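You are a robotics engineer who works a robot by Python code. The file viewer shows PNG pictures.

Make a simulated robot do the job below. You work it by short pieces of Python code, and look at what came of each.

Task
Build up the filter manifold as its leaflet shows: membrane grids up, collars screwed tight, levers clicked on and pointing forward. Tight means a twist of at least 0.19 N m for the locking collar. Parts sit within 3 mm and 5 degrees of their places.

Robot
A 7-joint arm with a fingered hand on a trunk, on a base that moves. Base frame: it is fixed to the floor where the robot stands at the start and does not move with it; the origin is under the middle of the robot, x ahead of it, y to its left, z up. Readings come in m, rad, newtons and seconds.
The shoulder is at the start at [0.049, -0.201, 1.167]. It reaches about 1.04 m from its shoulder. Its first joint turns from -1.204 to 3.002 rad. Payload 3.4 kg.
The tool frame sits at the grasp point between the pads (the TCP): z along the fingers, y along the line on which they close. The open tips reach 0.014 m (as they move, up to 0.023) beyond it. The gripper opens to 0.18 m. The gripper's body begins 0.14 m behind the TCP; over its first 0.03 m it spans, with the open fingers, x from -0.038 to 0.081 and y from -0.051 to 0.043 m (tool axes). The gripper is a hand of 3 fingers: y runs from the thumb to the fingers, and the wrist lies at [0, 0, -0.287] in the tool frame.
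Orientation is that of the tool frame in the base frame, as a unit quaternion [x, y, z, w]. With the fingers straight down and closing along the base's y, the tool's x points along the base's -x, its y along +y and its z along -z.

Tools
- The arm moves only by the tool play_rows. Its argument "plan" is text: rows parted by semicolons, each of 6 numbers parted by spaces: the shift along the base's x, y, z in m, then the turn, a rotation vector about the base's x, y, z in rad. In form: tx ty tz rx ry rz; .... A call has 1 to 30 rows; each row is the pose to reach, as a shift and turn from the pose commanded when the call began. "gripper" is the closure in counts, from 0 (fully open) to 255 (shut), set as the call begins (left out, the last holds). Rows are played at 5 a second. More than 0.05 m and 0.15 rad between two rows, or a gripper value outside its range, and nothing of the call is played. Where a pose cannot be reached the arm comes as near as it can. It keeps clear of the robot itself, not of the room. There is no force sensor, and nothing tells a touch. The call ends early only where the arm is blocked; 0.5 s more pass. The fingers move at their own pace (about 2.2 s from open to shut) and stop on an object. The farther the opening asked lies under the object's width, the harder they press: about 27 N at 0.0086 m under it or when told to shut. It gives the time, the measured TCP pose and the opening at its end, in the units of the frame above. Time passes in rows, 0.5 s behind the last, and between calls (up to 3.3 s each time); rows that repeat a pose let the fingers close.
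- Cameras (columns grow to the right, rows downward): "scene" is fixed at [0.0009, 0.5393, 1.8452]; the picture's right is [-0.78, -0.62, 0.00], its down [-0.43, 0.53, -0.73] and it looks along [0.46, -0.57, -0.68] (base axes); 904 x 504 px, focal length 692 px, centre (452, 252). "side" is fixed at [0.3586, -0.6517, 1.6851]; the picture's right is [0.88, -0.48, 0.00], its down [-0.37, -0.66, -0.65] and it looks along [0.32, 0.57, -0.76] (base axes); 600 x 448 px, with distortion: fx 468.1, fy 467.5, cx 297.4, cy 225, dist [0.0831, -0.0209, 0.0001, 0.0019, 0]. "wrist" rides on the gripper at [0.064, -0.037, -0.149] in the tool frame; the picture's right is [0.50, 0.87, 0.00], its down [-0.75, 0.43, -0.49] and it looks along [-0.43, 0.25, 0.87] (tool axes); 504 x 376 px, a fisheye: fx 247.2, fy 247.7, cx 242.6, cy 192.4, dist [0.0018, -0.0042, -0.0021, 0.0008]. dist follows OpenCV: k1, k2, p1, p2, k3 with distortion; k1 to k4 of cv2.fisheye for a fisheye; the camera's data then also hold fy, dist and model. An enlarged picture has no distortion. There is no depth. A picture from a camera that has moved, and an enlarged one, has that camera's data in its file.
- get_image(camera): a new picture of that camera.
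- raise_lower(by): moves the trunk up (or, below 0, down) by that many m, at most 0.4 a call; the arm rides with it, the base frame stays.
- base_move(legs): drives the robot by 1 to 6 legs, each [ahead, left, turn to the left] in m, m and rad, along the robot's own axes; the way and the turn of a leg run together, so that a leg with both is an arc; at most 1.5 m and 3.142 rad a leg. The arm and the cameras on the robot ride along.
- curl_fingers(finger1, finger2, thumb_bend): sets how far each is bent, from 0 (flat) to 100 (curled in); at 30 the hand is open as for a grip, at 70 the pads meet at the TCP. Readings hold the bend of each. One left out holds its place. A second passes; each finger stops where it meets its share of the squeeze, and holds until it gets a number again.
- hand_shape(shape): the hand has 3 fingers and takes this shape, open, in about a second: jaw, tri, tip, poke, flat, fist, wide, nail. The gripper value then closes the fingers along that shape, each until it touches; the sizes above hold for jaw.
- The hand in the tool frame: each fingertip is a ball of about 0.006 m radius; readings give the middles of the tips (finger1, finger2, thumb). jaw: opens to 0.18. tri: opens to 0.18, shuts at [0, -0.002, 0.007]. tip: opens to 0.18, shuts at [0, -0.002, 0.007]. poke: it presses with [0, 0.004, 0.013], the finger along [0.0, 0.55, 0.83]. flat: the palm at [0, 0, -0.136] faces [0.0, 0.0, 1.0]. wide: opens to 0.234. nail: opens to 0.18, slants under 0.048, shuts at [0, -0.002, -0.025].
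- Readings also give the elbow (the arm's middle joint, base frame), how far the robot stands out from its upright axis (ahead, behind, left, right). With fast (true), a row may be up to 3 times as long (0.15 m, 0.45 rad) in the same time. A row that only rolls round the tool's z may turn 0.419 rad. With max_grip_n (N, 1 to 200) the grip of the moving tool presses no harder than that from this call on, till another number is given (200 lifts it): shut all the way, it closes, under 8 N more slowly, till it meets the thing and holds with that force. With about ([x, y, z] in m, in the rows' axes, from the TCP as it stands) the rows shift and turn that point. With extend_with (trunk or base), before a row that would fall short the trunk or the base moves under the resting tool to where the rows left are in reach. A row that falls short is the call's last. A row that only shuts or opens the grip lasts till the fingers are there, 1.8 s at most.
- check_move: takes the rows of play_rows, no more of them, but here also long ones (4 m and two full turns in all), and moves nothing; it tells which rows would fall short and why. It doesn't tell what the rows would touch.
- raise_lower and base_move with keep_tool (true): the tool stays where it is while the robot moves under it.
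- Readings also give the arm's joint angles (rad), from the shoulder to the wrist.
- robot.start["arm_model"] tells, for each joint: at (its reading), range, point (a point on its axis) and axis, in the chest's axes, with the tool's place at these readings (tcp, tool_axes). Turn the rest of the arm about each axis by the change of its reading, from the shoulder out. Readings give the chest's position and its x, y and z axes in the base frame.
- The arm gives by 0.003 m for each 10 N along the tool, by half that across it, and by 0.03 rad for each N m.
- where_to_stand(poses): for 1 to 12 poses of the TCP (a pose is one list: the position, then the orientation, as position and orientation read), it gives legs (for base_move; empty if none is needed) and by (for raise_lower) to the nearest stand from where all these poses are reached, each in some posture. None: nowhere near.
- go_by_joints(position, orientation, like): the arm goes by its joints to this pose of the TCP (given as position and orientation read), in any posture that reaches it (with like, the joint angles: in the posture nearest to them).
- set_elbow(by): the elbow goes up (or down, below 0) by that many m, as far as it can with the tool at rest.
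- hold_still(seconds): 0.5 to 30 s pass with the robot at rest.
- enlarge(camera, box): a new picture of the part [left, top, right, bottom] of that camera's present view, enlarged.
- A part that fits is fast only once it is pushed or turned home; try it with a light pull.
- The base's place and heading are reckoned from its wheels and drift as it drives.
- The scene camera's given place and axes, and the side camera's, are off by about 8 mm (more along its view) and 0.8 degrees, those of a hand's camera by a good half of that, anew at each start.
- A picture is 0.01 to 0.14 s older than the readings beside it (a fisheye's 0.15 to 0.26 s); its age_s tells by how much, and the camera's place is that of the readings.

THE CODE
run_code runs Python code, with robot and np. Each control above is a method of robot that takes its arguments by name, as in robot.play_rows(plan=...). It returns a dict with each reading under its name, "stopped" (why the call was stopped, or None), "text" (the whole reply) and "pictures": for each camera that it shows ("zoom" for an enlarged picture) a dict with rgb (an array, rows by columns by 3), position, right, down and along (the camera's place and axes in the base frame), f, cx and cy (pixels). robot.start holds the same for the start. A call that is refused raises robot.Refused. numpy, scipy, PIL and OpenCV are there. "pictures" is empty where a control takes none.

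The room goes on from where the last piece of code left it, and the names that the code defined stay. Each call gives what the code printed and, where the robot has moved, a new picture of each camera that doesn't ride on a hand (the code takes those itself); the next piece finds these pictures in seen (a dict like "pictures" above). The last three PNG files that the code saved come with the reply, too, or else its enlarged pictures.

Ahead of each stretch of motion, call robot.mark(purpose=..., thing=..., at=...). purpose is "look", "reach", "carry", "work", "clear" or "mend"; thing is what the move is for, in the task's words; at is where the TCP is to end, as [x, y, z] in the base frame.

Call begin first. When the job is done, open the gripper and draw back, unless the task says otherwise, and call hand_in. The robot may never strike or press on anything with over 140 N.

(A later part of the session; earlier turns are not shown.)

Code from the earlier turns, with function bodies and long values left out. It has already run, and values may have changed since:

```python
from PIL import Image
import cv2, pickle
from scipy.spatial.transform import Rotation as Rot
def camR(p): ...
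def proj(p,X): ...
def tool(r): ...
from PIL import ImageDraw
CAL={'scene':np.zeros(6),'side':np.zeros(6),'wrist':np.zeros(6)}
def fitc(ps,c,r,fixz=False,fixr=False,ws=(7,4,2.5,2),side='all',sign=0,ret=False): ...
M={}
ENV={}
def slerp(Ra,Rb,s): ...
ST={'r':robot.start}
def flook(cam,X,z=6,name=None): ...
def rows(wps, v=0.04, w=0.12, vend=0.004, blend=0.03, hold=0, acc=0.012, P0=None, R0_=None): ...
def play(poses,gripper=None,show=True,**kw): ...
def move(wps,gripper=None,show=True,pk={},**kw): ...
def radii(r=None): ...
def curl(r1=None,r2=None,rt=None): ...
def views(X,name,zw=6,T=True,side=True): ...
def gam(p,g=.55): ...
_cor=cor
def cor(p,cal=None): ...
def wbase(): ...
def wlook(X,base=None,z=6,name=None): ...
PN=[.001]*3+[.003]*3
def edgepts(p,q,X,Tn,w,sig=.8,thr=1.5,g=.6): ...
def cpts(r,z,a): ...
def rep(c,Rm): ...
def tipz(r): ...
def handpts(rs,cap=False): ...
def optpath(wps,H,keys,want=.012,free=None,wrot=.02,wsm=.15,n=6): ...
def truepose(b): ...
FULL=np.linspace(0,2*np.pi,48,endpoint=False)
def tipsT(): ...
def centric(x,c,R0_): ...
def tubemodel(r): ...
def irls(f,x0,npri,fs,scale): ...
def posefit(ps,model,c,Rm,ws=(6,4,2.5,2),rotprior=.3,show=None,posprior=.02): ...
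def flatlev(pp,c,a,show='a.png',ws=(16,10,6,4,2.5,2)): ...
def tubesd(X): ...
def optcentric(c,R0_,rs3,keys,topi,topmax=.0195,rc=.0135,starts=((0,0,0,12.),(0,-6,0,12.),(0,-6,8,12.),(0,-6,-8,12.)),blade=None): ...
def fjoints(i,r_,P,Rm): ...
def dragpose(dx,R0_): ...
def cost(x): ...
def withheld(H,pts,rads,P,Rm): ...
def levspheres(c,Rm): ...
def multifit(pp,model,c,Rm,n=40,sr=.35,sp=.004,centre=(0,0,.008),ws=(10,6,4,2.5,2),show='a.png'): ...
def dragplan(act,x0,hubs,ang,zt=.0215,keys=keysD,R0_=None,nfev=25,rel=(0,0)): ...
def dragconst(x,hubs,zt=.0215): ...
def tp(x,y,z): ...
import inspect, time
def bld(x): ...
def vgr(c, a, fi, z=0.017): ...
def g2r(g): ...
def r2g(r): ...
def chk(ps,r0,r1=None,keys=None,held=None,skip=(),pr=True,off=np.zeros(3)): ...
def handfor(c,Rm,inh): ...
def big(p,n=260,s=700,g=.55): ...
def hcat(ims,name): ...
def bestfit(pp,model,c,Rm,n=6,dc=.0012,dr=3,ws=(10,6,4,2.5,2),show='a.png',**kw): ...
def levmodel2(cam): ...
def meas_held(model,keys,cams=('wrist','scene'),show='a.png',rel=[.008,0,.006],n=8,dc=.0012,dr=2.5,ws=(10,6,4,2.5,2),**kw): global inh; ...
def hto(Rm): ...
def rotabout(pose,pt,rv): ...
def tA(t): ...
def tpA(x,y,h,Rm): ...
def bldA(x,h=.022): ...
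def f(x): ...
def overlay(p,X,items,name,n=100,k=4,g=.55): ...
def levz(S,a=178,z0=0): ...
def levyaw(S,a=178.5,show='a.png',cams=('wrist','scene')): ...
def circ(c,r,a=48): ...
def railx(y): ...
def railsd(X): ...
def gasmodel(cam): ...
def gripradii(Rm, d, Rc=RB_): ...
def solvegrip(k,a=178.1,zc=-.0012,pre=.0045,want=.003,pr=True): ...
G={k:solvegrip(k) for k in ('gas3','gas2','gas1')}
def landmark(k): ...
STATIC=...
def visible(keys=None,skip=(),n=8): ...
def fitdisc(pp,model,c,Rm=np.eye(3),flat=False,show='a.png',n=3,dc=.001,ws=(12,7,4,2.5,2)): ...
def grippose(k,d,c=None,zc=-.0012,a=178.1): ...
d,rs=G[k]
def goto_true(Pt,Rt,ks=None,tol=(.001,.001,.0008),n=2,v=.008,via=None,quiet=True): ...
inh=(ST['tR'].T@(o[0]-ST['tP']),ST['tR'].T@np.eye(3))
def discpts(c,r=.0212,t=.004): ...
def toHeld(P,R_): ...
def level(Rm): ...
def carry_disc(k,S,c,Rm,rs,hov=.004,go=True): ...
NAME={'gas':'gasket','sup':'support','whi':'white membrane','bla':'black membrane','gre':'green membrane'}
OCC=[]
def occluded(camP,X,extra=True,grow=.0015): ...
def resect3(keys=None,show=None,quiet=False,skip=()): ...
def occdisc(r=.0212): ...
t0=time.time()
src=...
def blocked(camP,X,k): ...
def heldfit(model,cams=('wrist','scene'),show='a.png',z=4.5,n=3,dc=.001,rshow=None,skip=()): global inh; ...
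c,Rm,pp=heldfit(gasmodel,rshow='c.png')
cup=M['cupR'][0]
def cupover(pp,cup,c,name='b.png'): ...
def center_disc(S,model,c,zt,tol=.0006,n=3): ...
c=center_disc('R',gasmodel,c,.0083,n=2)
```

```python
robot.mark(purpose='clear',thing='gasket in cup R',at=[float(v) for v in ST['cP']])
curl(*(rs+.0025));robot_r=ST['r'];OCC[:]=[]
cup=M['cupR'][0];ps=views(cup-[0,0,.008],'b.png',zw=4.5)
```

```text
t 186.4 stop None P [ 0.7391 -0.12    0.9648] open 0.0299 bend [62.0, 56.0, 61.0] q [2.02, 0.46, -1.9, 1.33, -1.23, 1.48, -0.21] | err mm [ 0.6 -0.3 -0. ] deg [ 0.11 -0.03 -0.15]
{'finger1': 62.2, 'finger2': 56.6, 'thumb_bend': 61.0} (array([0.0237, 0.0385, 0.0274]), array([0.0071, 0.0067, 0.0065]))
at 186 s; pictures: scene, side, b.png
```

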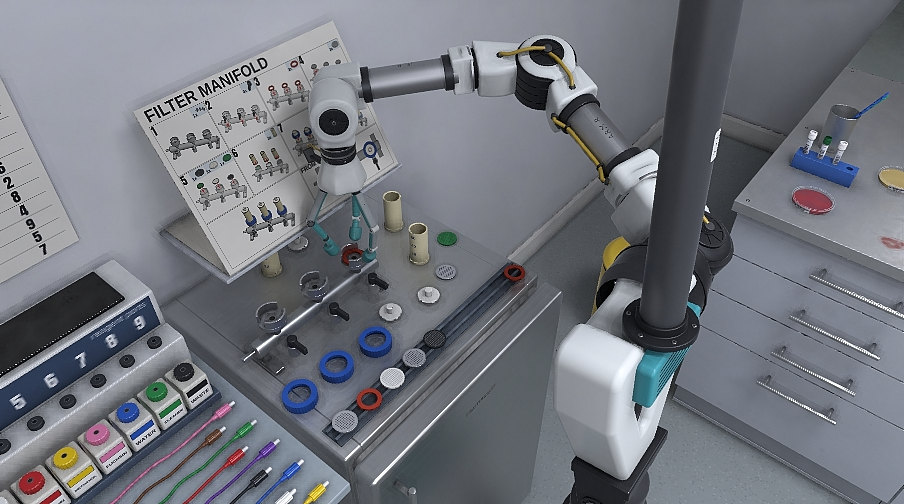

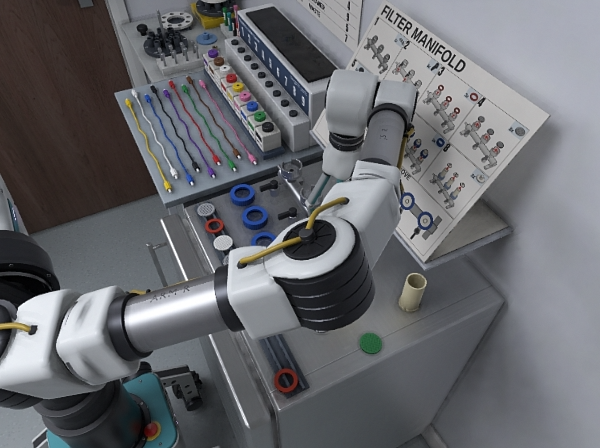

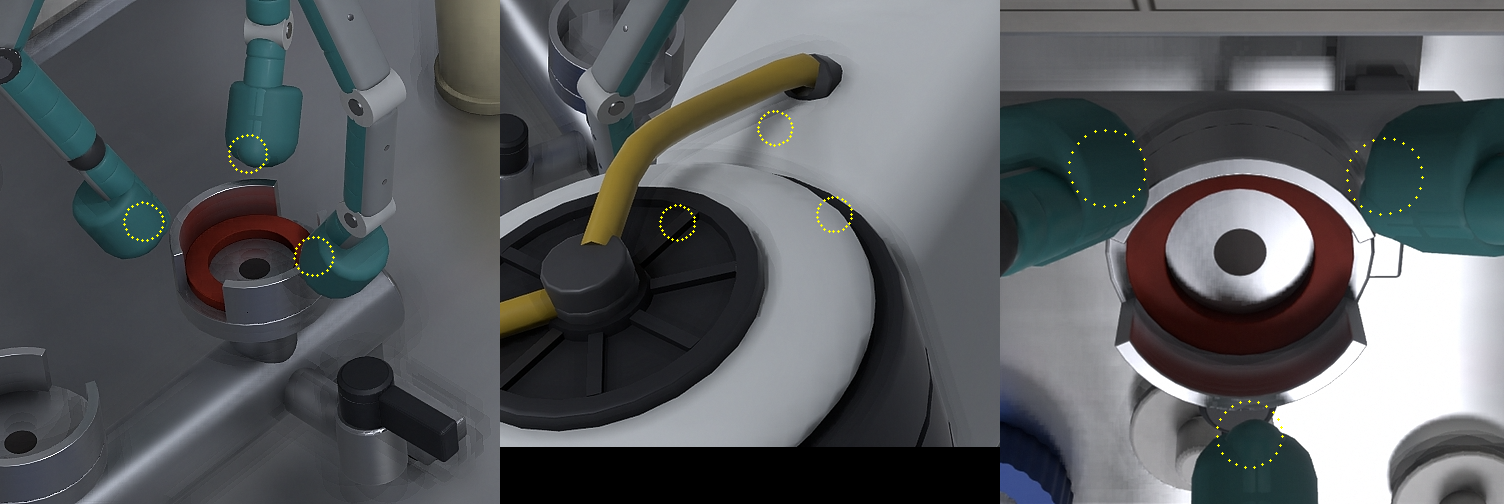

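```python
def incup(S,model,z0,show='a.png'):
    resect3();cup=M['cup'+S][0];c=cup+[0,0,z0];pp=[wlook(c,z=4.5),flook('scene',c)]
    o=bestfit(pp,model,c,np.eye(3),n=4,dc=np.array([.0004,.0004,.001]),dr=1e-4,ws=(6,4,2.5,2),rotprior=np.array([.3,.3,1e-4]),show=show);print('in cup',S,((o[0]-cup)*1000).round(1),rep(*o[:2]),o[2]);return o
def gasin(cam): return [cpts(.01397,0,FULL)]
o=incup('R',gasin,-.012)
def reach_disc(k,model,rs_now,zc=-.0007,a=178.1,pre=.0045,go=True,lift=.012):
    d,rs=G[k];Pg,Rg=grippose(k,d,zc=zc,a=a);P0=ST['cP'];off=np.array([.0005,-.001,.0005])
    dirn=(Pg-P0)*[1,1,0];L=np.linalg.norm(dirn);dirn/=L;H=Pg-off+[0,0,.014]
    w=[(P0+[-.004,0,lift],ST['cR']),(np.array([*(P0+dirn*L*.45)[:2],P0[2]+lift-.008]),slerp(ST['cR'],Rg,.5)),(H-dirn*.02+[0,0,.035],Rg),(H,Rg)]
    w=optpath(w,handpts(np.maximum(rs_now,rs+pre)),[n for n in ENV if n not in ('wall',)],want=.02,free=[1,2],n=4)
    ps_=rows(w,v=.04,hold=0);m=chk(ps_,rs_now)
    if go and m[0]>3:
        robot.mark(purpose='reach',thing=NAME[k[:3]],at=[float(v) for v in Pg]);play(ps_);curl(*(rs+pre))
        resect3();X=M[k][0];pp=[wlook(X,z=4.5),flook('scene',X)];o=fitdisc(pp,model,X,flat=True,show='b.png');print('moved mm',((o[0]-X)*1000).round(1));return o
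o=reach_disc('gas3',gasmodel,rs+.0025)
```

```text
resect 0.76 ['cupR 26/57', 'cupL 66/68', 'lid2 39/48', 'white 48/48', 'cupM 20/35', 'green 30/30', 'black 6/23', 'lid1 13/18'] true-cmd mm [ 3.6 -1.9 -0. ] deg [ 0.04  0.1  -0.13] true-read [ 3.  -1.6 -0. ]
in cup R [  0.7   0.1 -11.7] c [ 0.7304 -0.1188  0.9396] yaw 0.0 tilt(axis xy deg) [ 1.2 -0.2] (92, 0.91)
11 cupR f0c | 14 cupR f2c | 16 cupR f2c | 39 cupR f2c | 41 fun1 f0c | 46 fun1 f0c | 68 fun1 f0c | 57 rail f1c | 40 gas3 f1c | 25 gas3 f0c | 14 gas3 f0c | 9 gas3 f0c | 7 gas3 f0c
t 189.5 stop None P [ 0.4967 -0.3343  0.8869] open 0.0297 bend [62.0, 56.0, 61.0] q [2.11, 1.33, -2.01, 2.22, -1.5, 1.5, -0.15] | err mm [1.  0.5 0.1] deg [ 0.25  0.05 -0.01]
t 190.3 stop None P [ 0.4967 -0.3344  0.8868] open 0.0447 bend [58.0, 60.0, 57.0] q [2.11, 1.33, -2.01, 2.22, -1.5, 1.5, -0.15] | err mm [1.  0.4 0. ] deg [ 0.14  0.08 -0.01]
{'finger1': 58.1, 'finger2': 60.6, 'thumb_bend': 58.0} (array([0.0327, 0.0281, 0.0355]), array([0.0067, 0.0067, 0.0079]))
resect 0.93 ['gas3 86/96', 'lid2 48/48'] true-cmd mm [ 1.1 -1.   0. ] deg [-0.03  0.19  0.06] true-read [ 0.  -1.4  0. ]
c [ 0.5002 -0.3358  0.8667] yaw 0.0 tilt(axis xy deg) [-0. -0.] (190, 0.97)
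moved mm [0.1 0.  0.1]
at 190 s; pictures: scene, side, a.png, b.png
```

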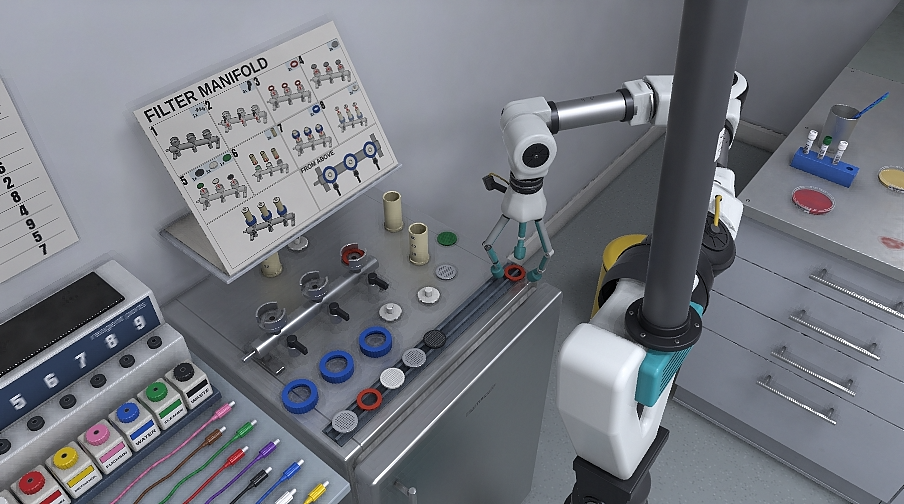

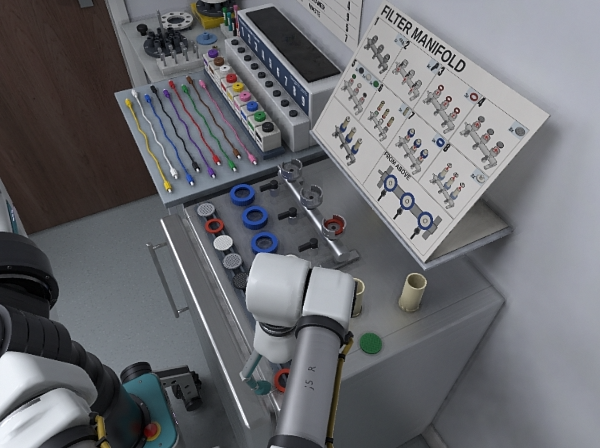

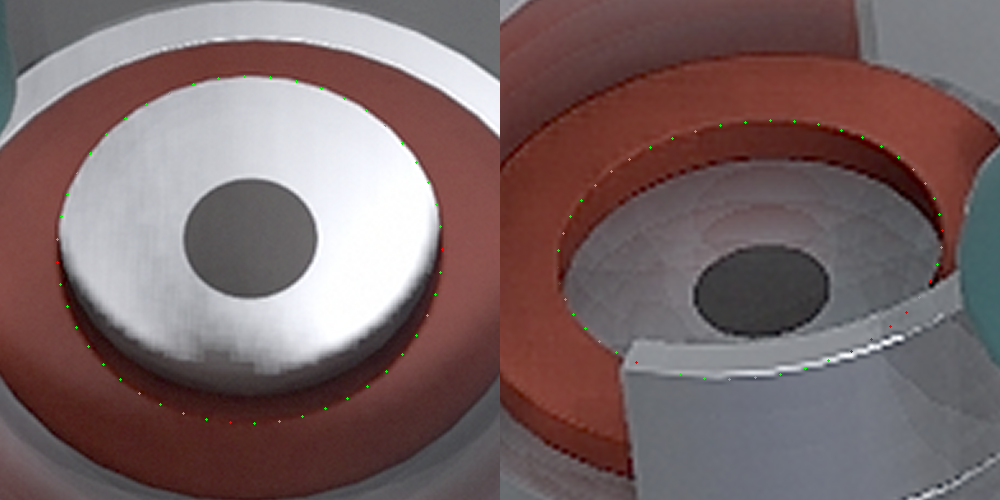

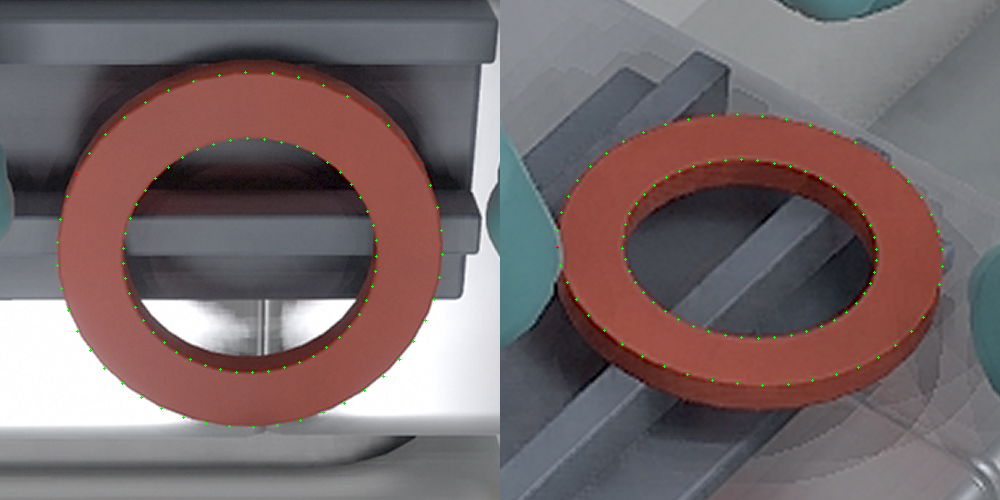

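```python
def grab_disc(k,model,c,dd=(0,0),zc=-.0007,a=178.1,sq=.002):
    global inh
    d,rs=G[k];Pg,Rg=grippose(k,d+np.array(dd),c=c,zc=zc,a=a);off=ST['tP']-ST['cP']
    move([(Pg-off+[0,0,.007],ST['cR']),(Pg-off,ST['cR'])],v=.007,acc=.005,vend=.002,blend=.003,hold=1)
    resect3(quiet=True);e=ST['tP']-Pg;print('true-target',(e*1000).round(1))
    if abs(e[2])>.0018 or np.hypot(*e[:2])>.003: print('OFF - not closing');return None
    curl(*(rs-sq));inh=(ST['tR'].T@(np.array([*(ST['tP'][:2]-d),c[2]])-ST['tP']),ST['tR'].T)
    out=heldfit(model,skip=(k,));print(tipsT()-out[0]);return out
out=grab_disc('gas3',gasmodel,o[0],dd=(.001,0))
```

```text
t 191.4 stop None P [ 0.4953 -0.3348  0.8744] open 0.0447 bend [58.0, 60.0, 57.0] q [2.09, 1.33, -2.02, 2.22, -1.52, 1.48, -0.15] | err mm [-0.8  0.   1.1] deg [ 0.14  0.08 -0.01]
true-target [-0.6 -1.2  3.9]
OFF - not closing
at 191 s; pictures: scene, side, 1229_zoom.png, 1230_zoom.png
```

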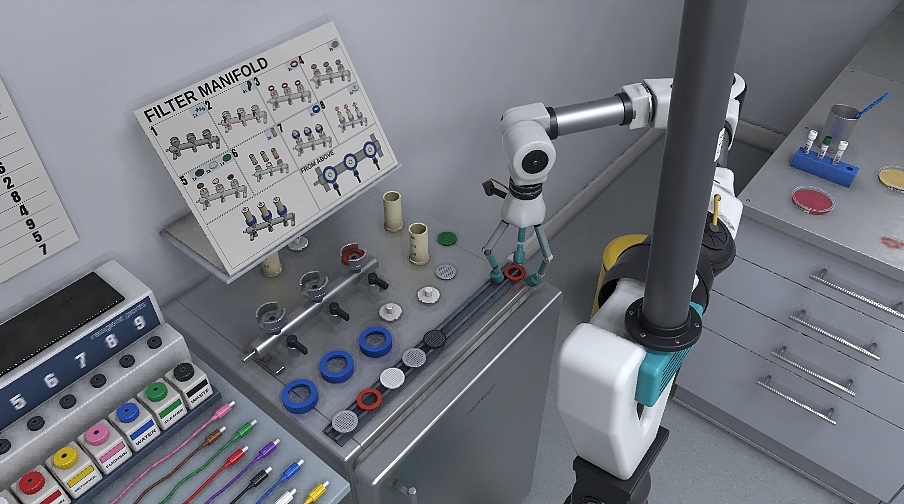

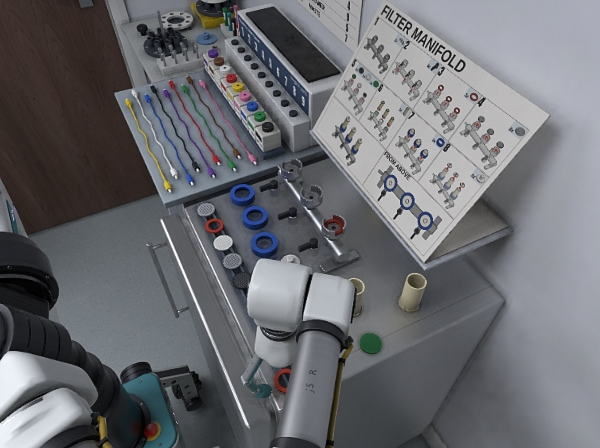

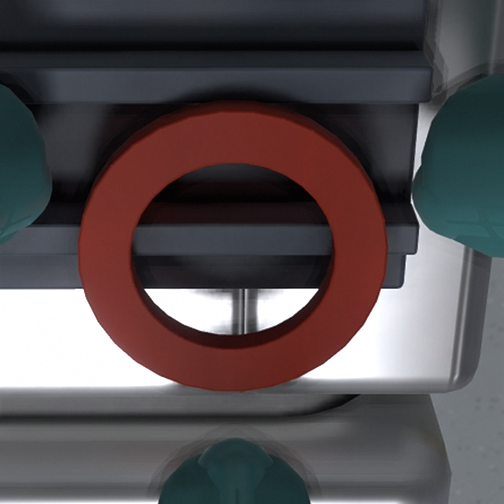

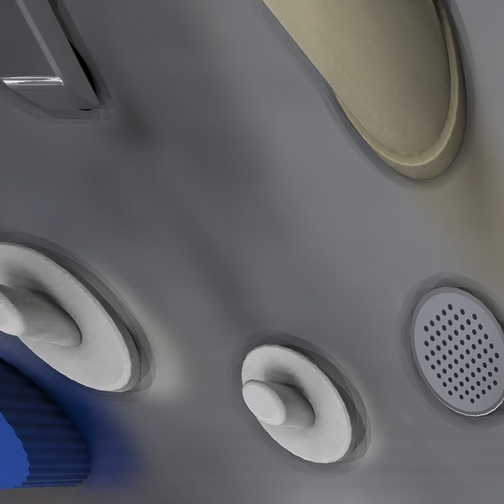

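```python
b=wbase();print(ST['R'].T@(b['position']-ST['P']),camR(b)@ST['R'],b['position'],{k:v for k,v in b.items() if k in('age_s',)})
for nm in ('W0','WB','keep','VIEWS'): print(nm,nm in globals())
for key,p in robot.start['pictures'].items():
    if key=='wrist': P_,R__=tool(robot.start);print('start',R__.T@(np.array(p['position'])-P_),camR(p)@R__)
print(CAL['wrist']);resect3(show='c.png')
```

```text
[ 0.0633 -0.0367 -0.1475] [[ 0.4991  0.8665 -0.0004]
 [-0.754   0.4341 -0.4931]
 [-0.4271  0.2464  0.87  ]] [ 0.5686 -0.3375  1.0218] {'age_s': 0.253}
W0 True
WB False
keep False
VIEWS False
start [ 0.0648 -0.0385 -0.1479] [[ 0.502   0.8649 -0.0021]
 [-0.7526  0.4357 -0.4936]
 [-0.426   0.2493  0.8697]]
[-0.006  -0.0044 -0.0053  0.0063 -0.0058 -0.0021]
resect 0.93 ['gas3 89/96', 'lid2 45/48'] true-cmd mm [ 0.5 -2.2  3.9] deg [0.01 0.17 0.16] true-read [ 1.4 -2.2  2.8]
at 191 s; pictures: c.png
```

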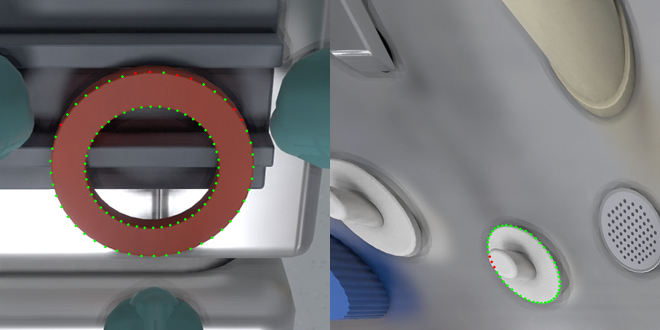

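```python
_a=np.array([-.427,.2465,.870]);_a/=np.linalg.norm(_a);_r=np.array([.5,.8660,0]);_d=np.cross(_a,_r)
NOM=dict(cam='wrist',position=np.array([.0641,-.037,-.149]),right=_r,down=_d,along=_a);HE=[]
def truepose(b):
    HE.append(ST['R'].T@(b['position']-ST['P']))
    q0=_cor(NOM,CAL);q1=cor(b);Rt=camR(q1).T@camR(q0)
    return q1['position']-Rt@q0['position'],Rt
resect3()
def grab_disc(k,model,c,dd=(0,0),zc=-.0007,a=178.1,sq=.002,first=True):
    global inh
    d,rs=G[k];Pg,Rg=grippose(k,d+np.array(dd),c=c,zc=zc,a=a)
    for i in range(2):
        off=ST['tP']-ST['cP'];e=ST['tP']-Pg
        if abs(e[2])<.0014 and np.hypot(*e[:2])<.0025: break
        move(([(Pg-off+[0,0,.007],ST['cR'])] if e[2]>.008 else [])+[(Pg-off,ST['cR'])],v=.007,acc=.005,vend=.002,blend=.003,hold=2)
        resect3(quiet=True);e=ST['tP']-Pg;print('true-target',(e*1000).round(1))
    if abs(e[2])>.0018 or np.hypot(*e[:2])>.003: print('OFF - not closing');return None
    curl(*(rs-sq));inh=(ST['tR'].T@(np.array([*(ST['tP'][:2]-d),c[2]])-ST['tP']),ST['tR'].T)
    out=heldfit(model,skip=(k,));print(tipsT()-out[0]);return out
out=grab_disc('gas3',gasmodel,o[0],dd=(.001,0))
```

```text
resect 0.92 ['gas3 87/96', 'lid2 45/48'] true-cmd mm [-0.4 -2.1  2.4] deg [-0.01  0.17  0.1 ] true-read [ 0.5 -2.1  1.3]
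t 192.5 stop None P [ 0.4973 -0.3347  0.8724] open 0.0447 bend [58.0, 60.0, 57.0] q [2.08, 1.32, -2.02, 2.22, -1.53, 1.47, -0.14] | err mm [-0.3 -1.   1.5] deg [ 0.14  0.08 -0.01]
true-target [ 0.1 -0.2 -2.2]
t 193.4 stop None P [ 0.4982 -0.3343  0.873 ] open 0.0447 bend [58.0, 60.0, 57.0] q [2.08, 1.32, -2.02, 2.22, -1.52, 1.47, -0.14] | err mm [ 0.7 -0.8 -0.1] deg [ 0.14  0.08 -0.01]
true-target [ 0.   0.1 -0.6]
t 194.8 stop None P [ 0.4981 -0.3345  0.8732] open 0.0327 bend [61.0, 63.0, 60.0] q [2.08, 1.32, -2.02, 2.22, -1.52, 1.47, -0.14] | err mm [ 0.6 -1.   0.1] deg [ 0.14  0.08 -0.01]
{'finger1': 61.0, 'finger2': 63.5, 'thumb_bend': 60.9} (array([0.0267, 0.022 , 0.0289]), array([0.007 , 0.008 , 0.0067]))
resect 0.92 ['lid2 44/48'] true-cmd mm [-0.6 -2.2  0.1] deg [-0.07  0.05 -0.05] true-read [-1.3 -1.2  0. ]
c [ 0.4994 -0.3343  0.8671] yaw -0.1 tilt(axis xy deg) [-5.6  0.3] (182, 0.96)
in hand [ 0.0014 -0.0026  0.0061]
[[ 0.0105 -0.0247 -0.0009]
 [-0.0246 -0.0004 -0.0019]
 [ 0.0125  0.0232 -0.0007]]
at 195 s; pictures: scene, side, a.png
```

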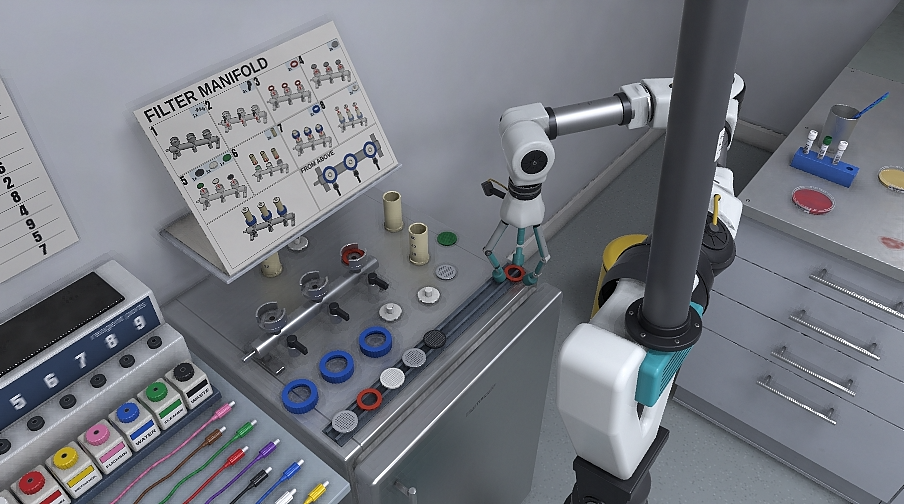

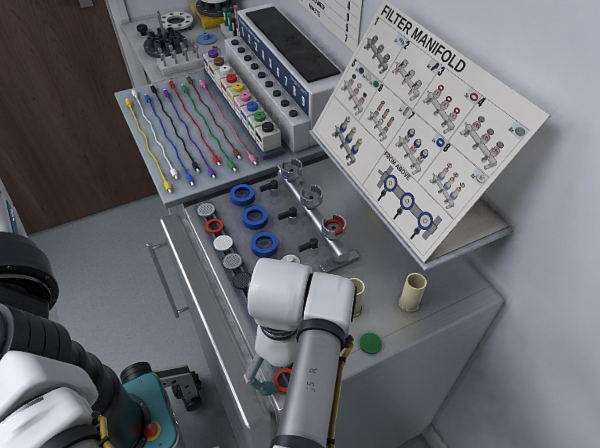

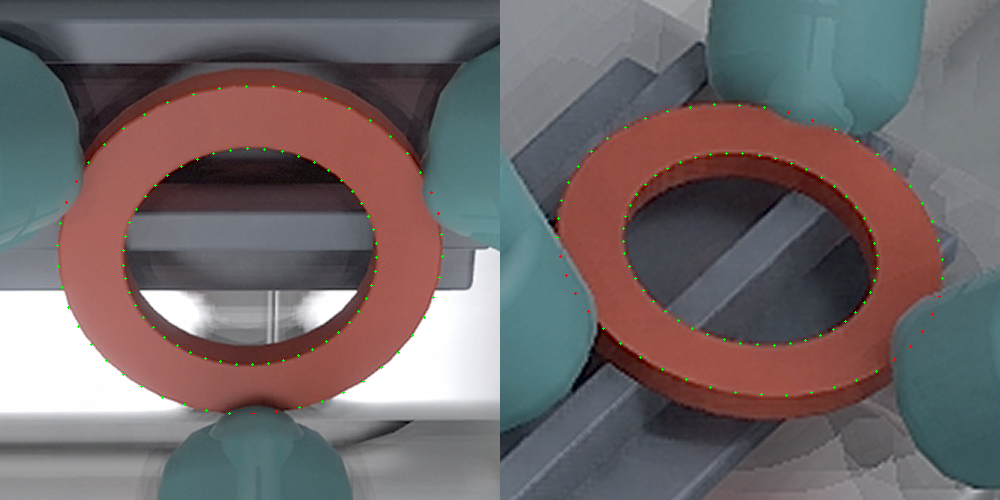

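```python
c,Rm,pp=out;d,rs=G['gas3'];occdisc()
ps_,zb=carry_disc('gas3','M',c,Rm,rs,hov=.003)
c,Rm,pp=heldfit(gasmodel,rshow='c.png');cup=M['cupM'][0];print('to cup mm',(c-cup)*1000,tipsT()-c);cupover(pp,cup,c)
```

```text
85 sup3 f2b | 89 sup3 f2c | 76 sup3 f2c | 75 sup3 held | 65 lid2 f2c | 65 fun1 f0c | 52 levR f2c | 38 levR f2c | 28 cupR held | 18 cupR f0c | 18 cupM f2c | 16 cupM f2c | 14 cupM f2c | 7 cupM f1c | 3 cupM f1c | 3 cupM f1c | 3 cupM f1c
t 198.4 stop None P [ 0.7294 -0.0188  0.9678] open 0.0331 bend [61.0, 63.0, 60.0] q [2.0, 0.25, -1.86, 1.23, -1.21, 1.49, -0.1] | err mm [-0.1 -0.2  0.4] deg [ 0.28  0.16 -0.01]
resect 0.71 ['lid1 45/48', 'fun1 47/48', 'black 8/48', 'gas1 94/96', 'cupM 7/29', 'cupR 22/32', 'cupL 24/32', 'lid2 12/32'] true-cmd mm [ 1.1 -1.5 -0.5] deg [0.04 0.25 0.05] true-read [ 1.3 -1.4 -1. ]
c [ 0.7344 -0.0183  0.9595] yaw -0.3 tilt(axis xy deg) [ 1.4 -5. ] (92, 0.62)
in hand [ 0.0022 -0.0036  0.0073]
to cup mm [1.4513 0.4751 8.1842] [[ 0.0094 -0.0251  0.0002]
 [-0.0264 -0.0015  0.0005]
 [ 0.0113  0.0228  0.0005]]
at 201 s; pictures: scene, side, c.png, a.png, b.png
```

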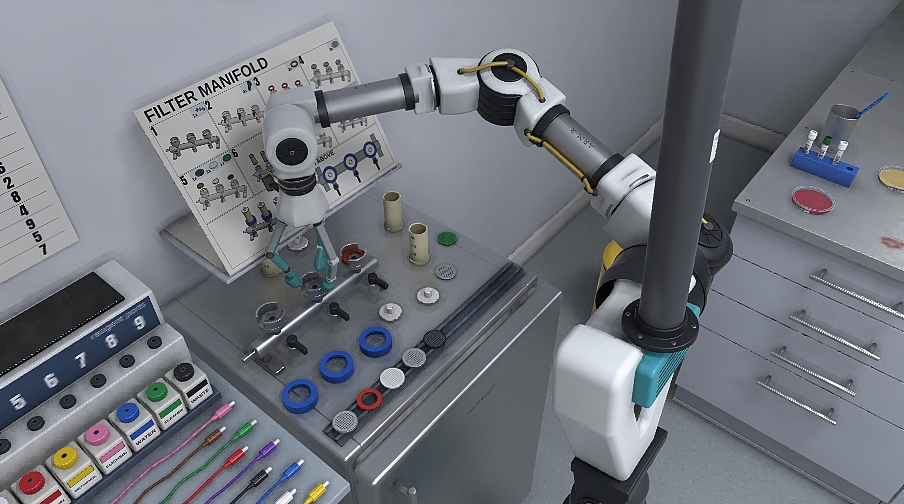

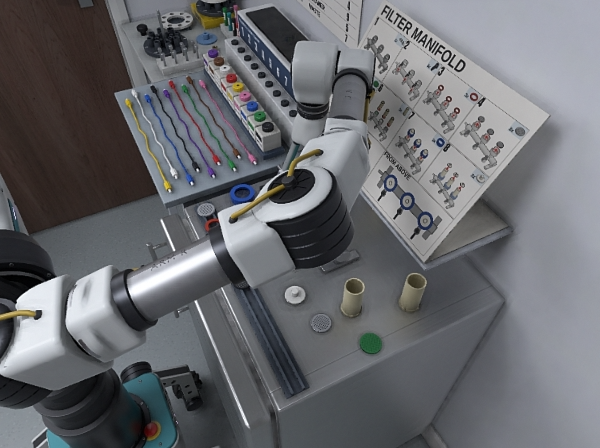

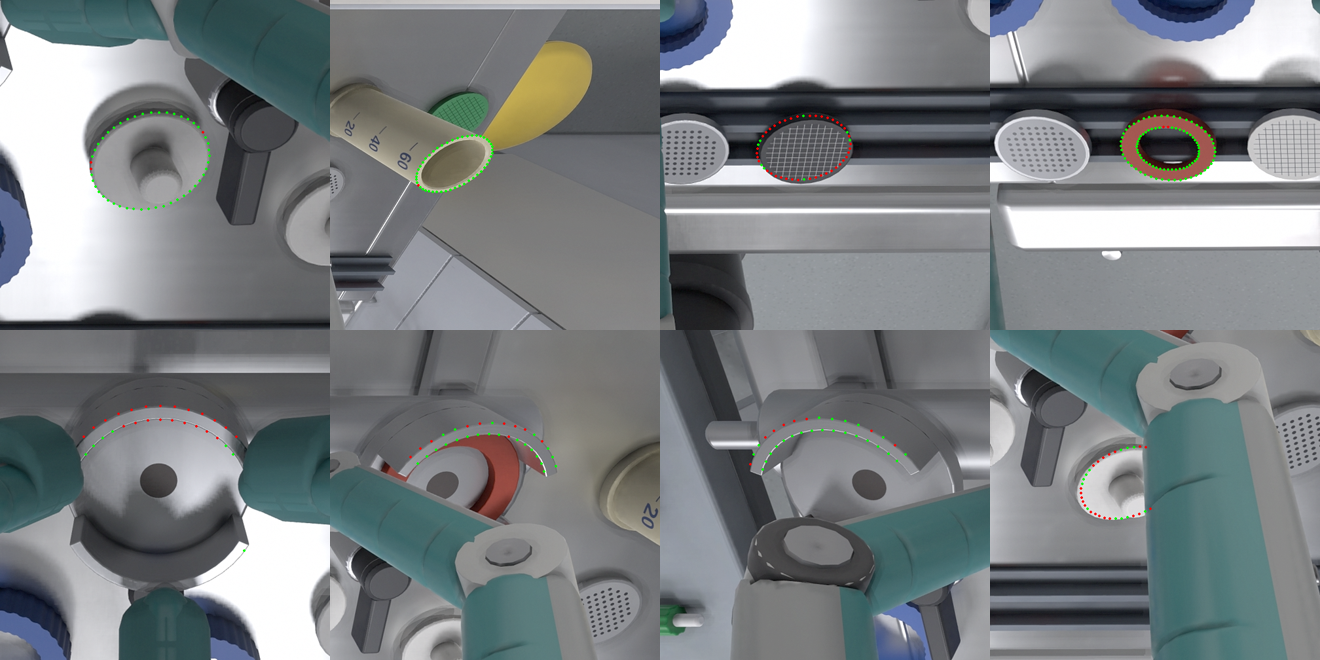

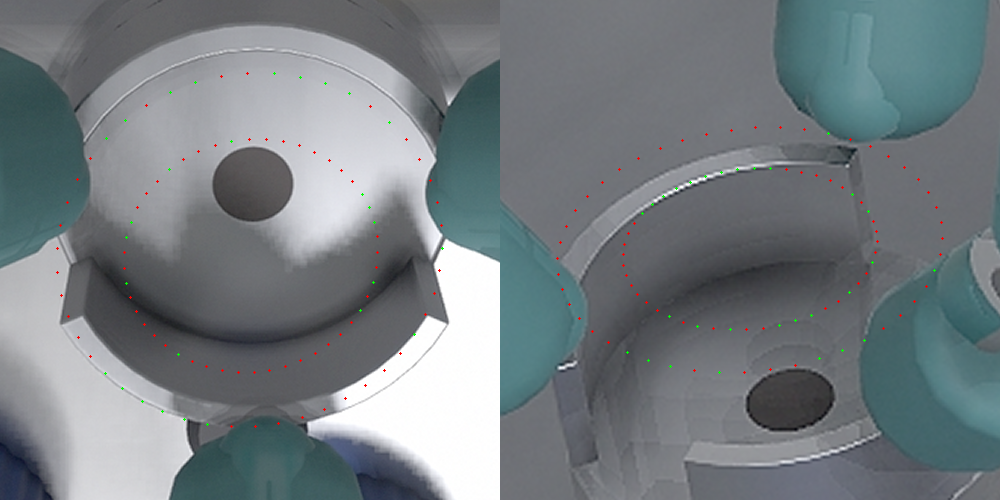

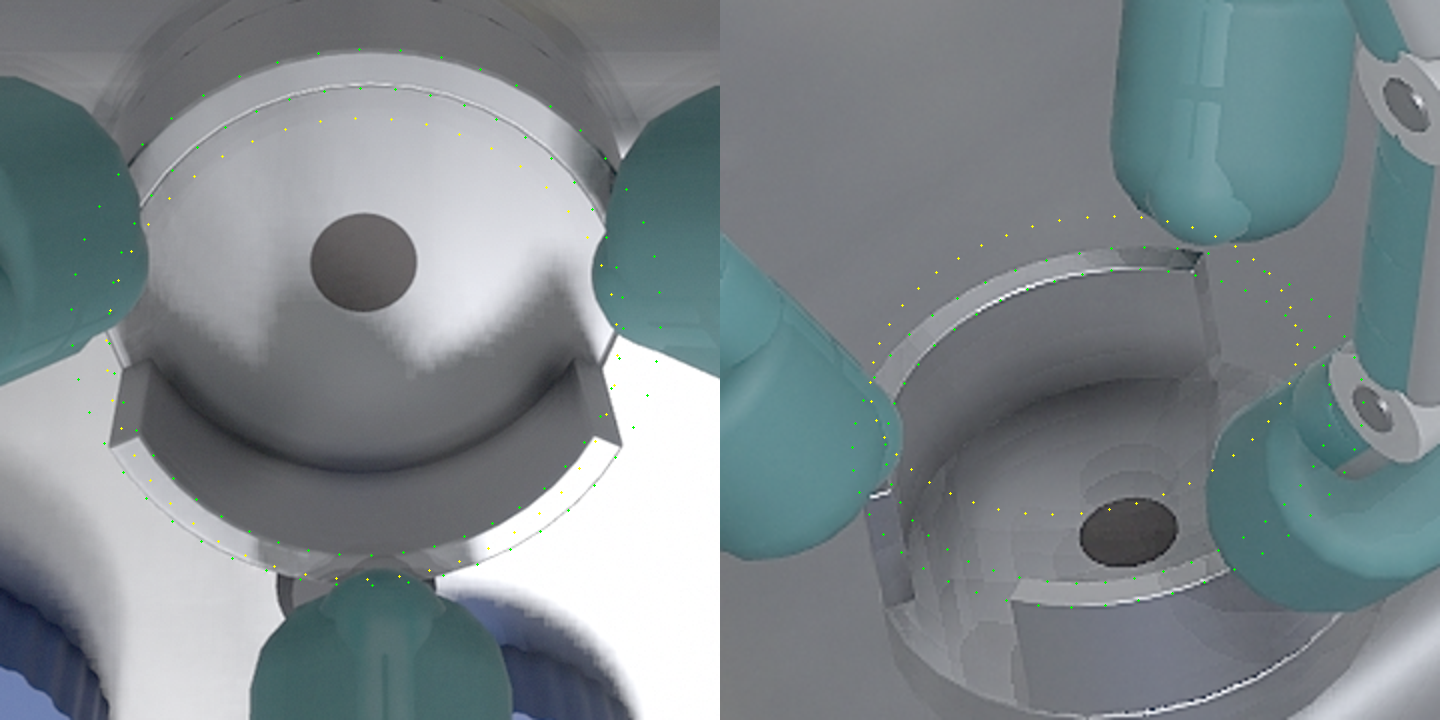

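```python
OCC[:]=[]
a=robot.get_image(camera='scene')['pictures']['scene'];b=robot.get_image(camera='side')['pictures']['side'];cw=robot.get_image(camera='wrist')['pictures']['wrist']
def redblobs(p):
    im=p['rgb'].astype(float);m=(im[...,0]>1.7*im[...,1]+8)&(im[...,0]>1.7*im[...,2]+8)
    n,l,st,ce=cv2.connectedComponentsWithStats(m.astype(np.uint8));return [(ce[i].round().tolist(),int(st[i,4])) for i in range(1,n) if st[i,4]>=3]
print('scene',redblobs(a));print('side',redblobs(b));print('wrist',redblobs(cw))
Image.fromarray(gam(a,.7)).resize((1808,1008),Image.BICUBIC).save('a.png');Image.fromarray(gam(b,.7)).resize((1200,896),Image.BICUBIC).save('b.png');Image.fromarray(gam(cw,.7)).resize((1008,752),Image.BICUBIC).save('c.png')
```

```text
scene [([285.0, 83.0], 3), ([270.0, 86.0], 4), ([203.0, 190.0], 3), ([810.0, 200.0], 235), ([814.0, 212.0], 3), ([351.0, 254.0], 136), ([369.0, 399.0], 311), ([220.0, 471.0], 307), ([32.0, 483.0], 416), ([51.0, 497.0], 119)]
side [([236.0, 26.0], 9), ([231.0, 78.0], 77), ([171.0, 84.0], 25), ([215.0, 158.0], 32), ([210.0, 223.0], 67), ([150.0, 430.0], 134)]
wrist [([377.0, 161.0], 249), ([2.0, 217.0], 5), ([11.0, 217.0], 3), ([51.0, 223.0], 129), ([191.0, 270.0], 265), ([450.0, 374.0], 4)]
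at 201 s; pictures: a.png, b.png, c.png
```

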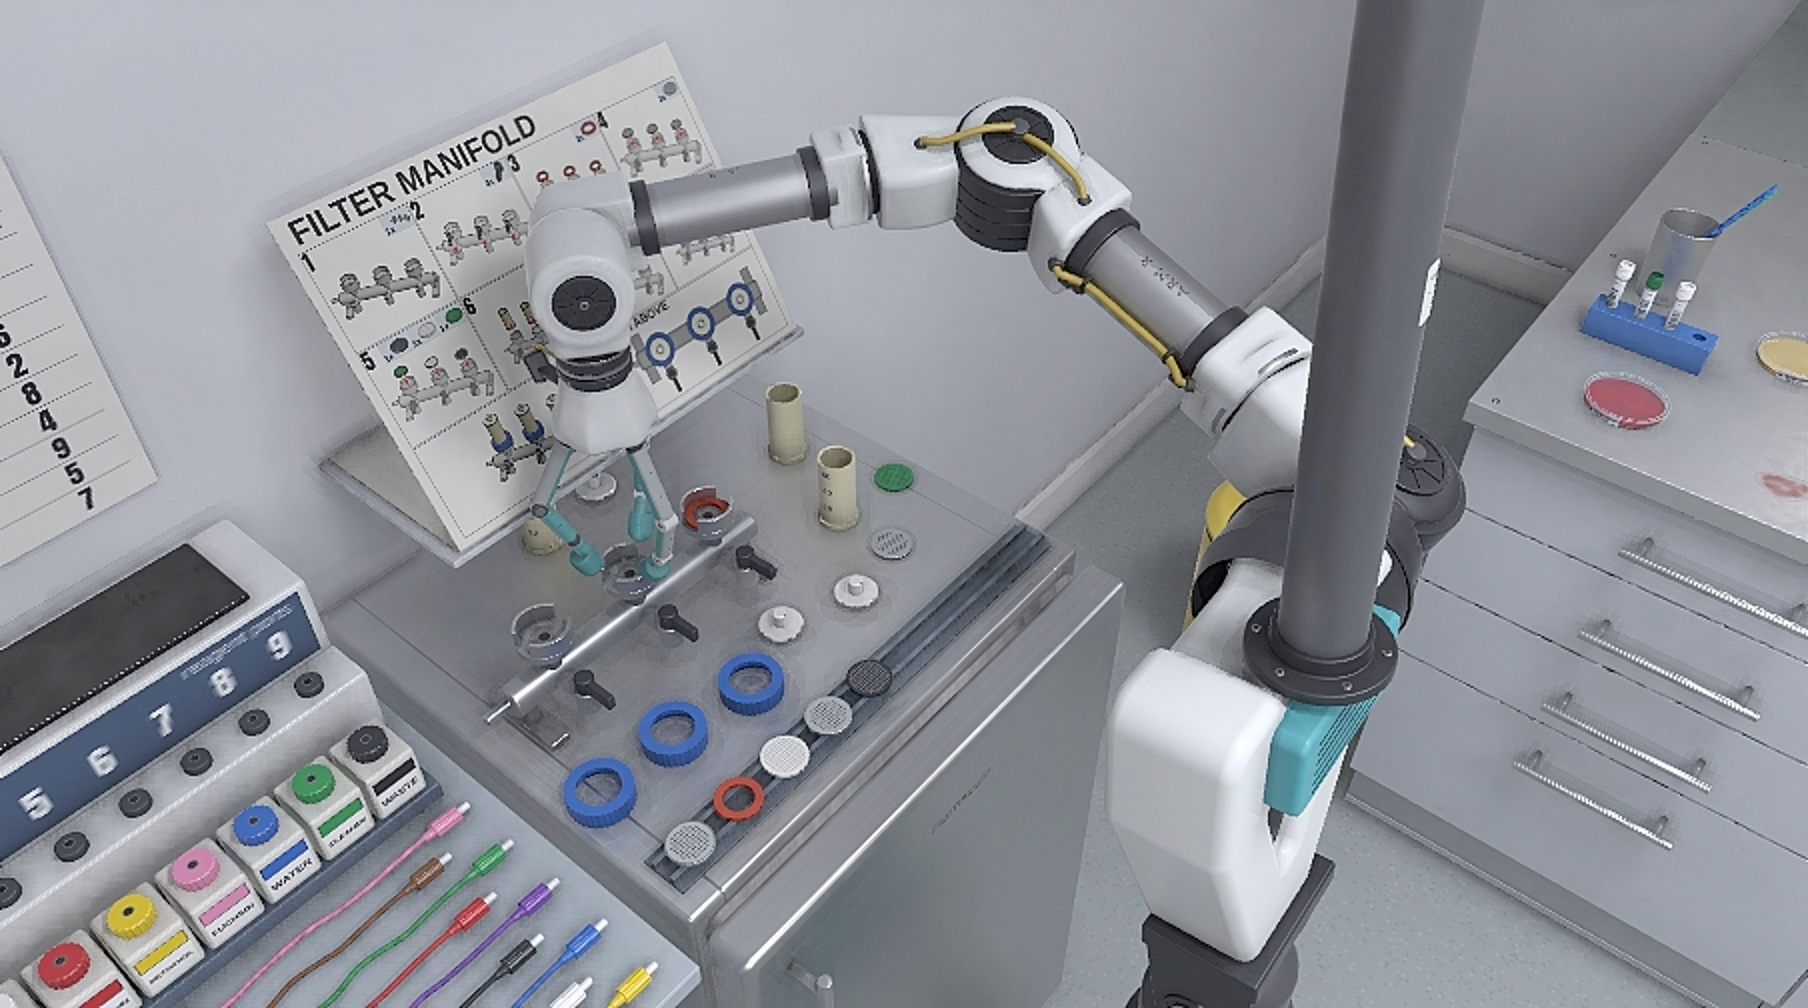

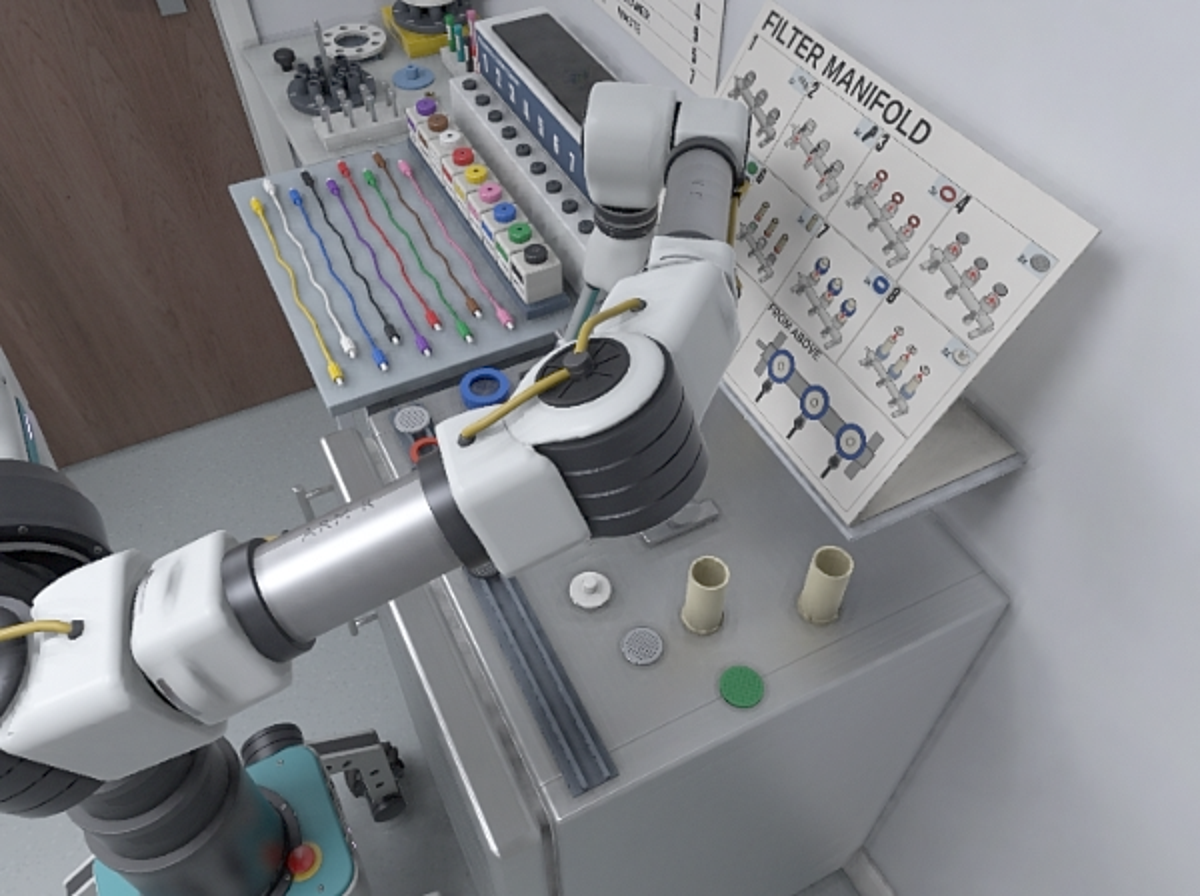

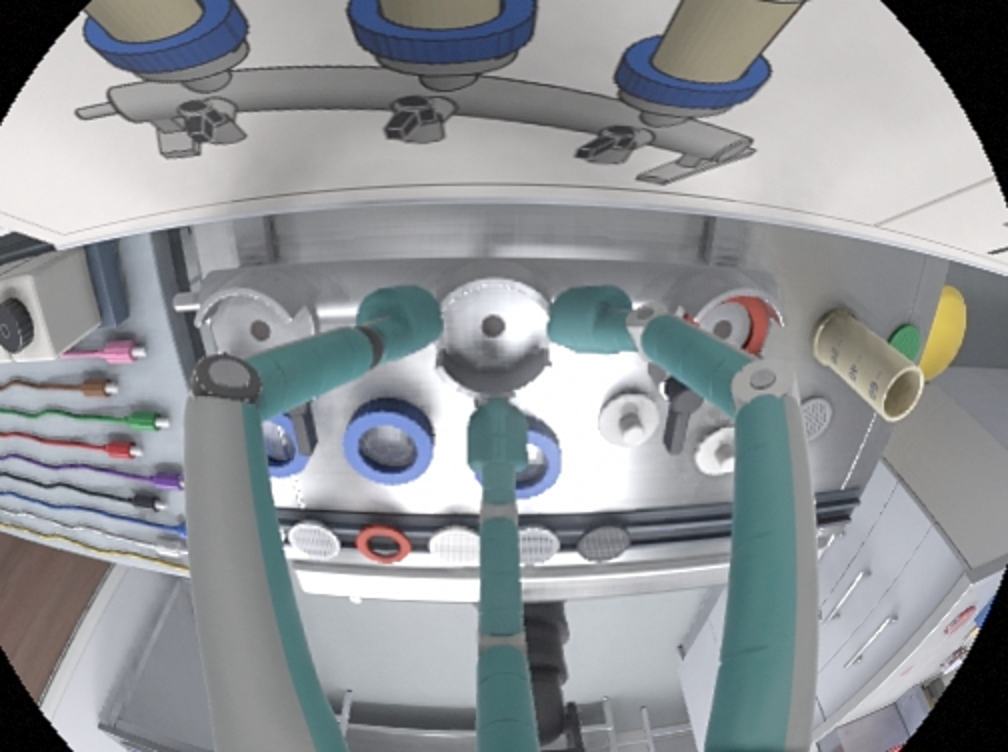

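```python
def enl(cam,box,g=.55): return gam(robot.enlarge(camera=cam,box=box)['pictures']['zoom'],g)
hcat([enl('scene',[150,150,420,330]),enl('scene',[480,180,700,400])],'a.png')
hcat([enl('side',[330,200,520,360]),enl('side',[120,300,320,448]),enl('side',[360,300,560,448])],'b.png')
hcat([enl('side',[20,180,220,330]),enl('scene',[480,340,820,504])],'c.png')
for k in ('lid1','lid2'): print(k,M[k][0],fitc([flook('scene',M[k][0])]+([flook('side',M[k][0])] if k=='lid2' else []),M[k][0],.0214,fixz=True,fixr=True))
```

```text
lid1 [ 0.6317 -0.1061  0.8606] (array([ 0.6318, -0.1061,  0.8606]), 0.0214, 0.13, 0.96)
lid2 [ 0.6016 -0.1852  0.8606] (array([ 0.6015, -0.1832,  0.8606]), 0.0214, 0.13, 0.97)
at 201 s; pictures: a.png, b.png, c.png
```

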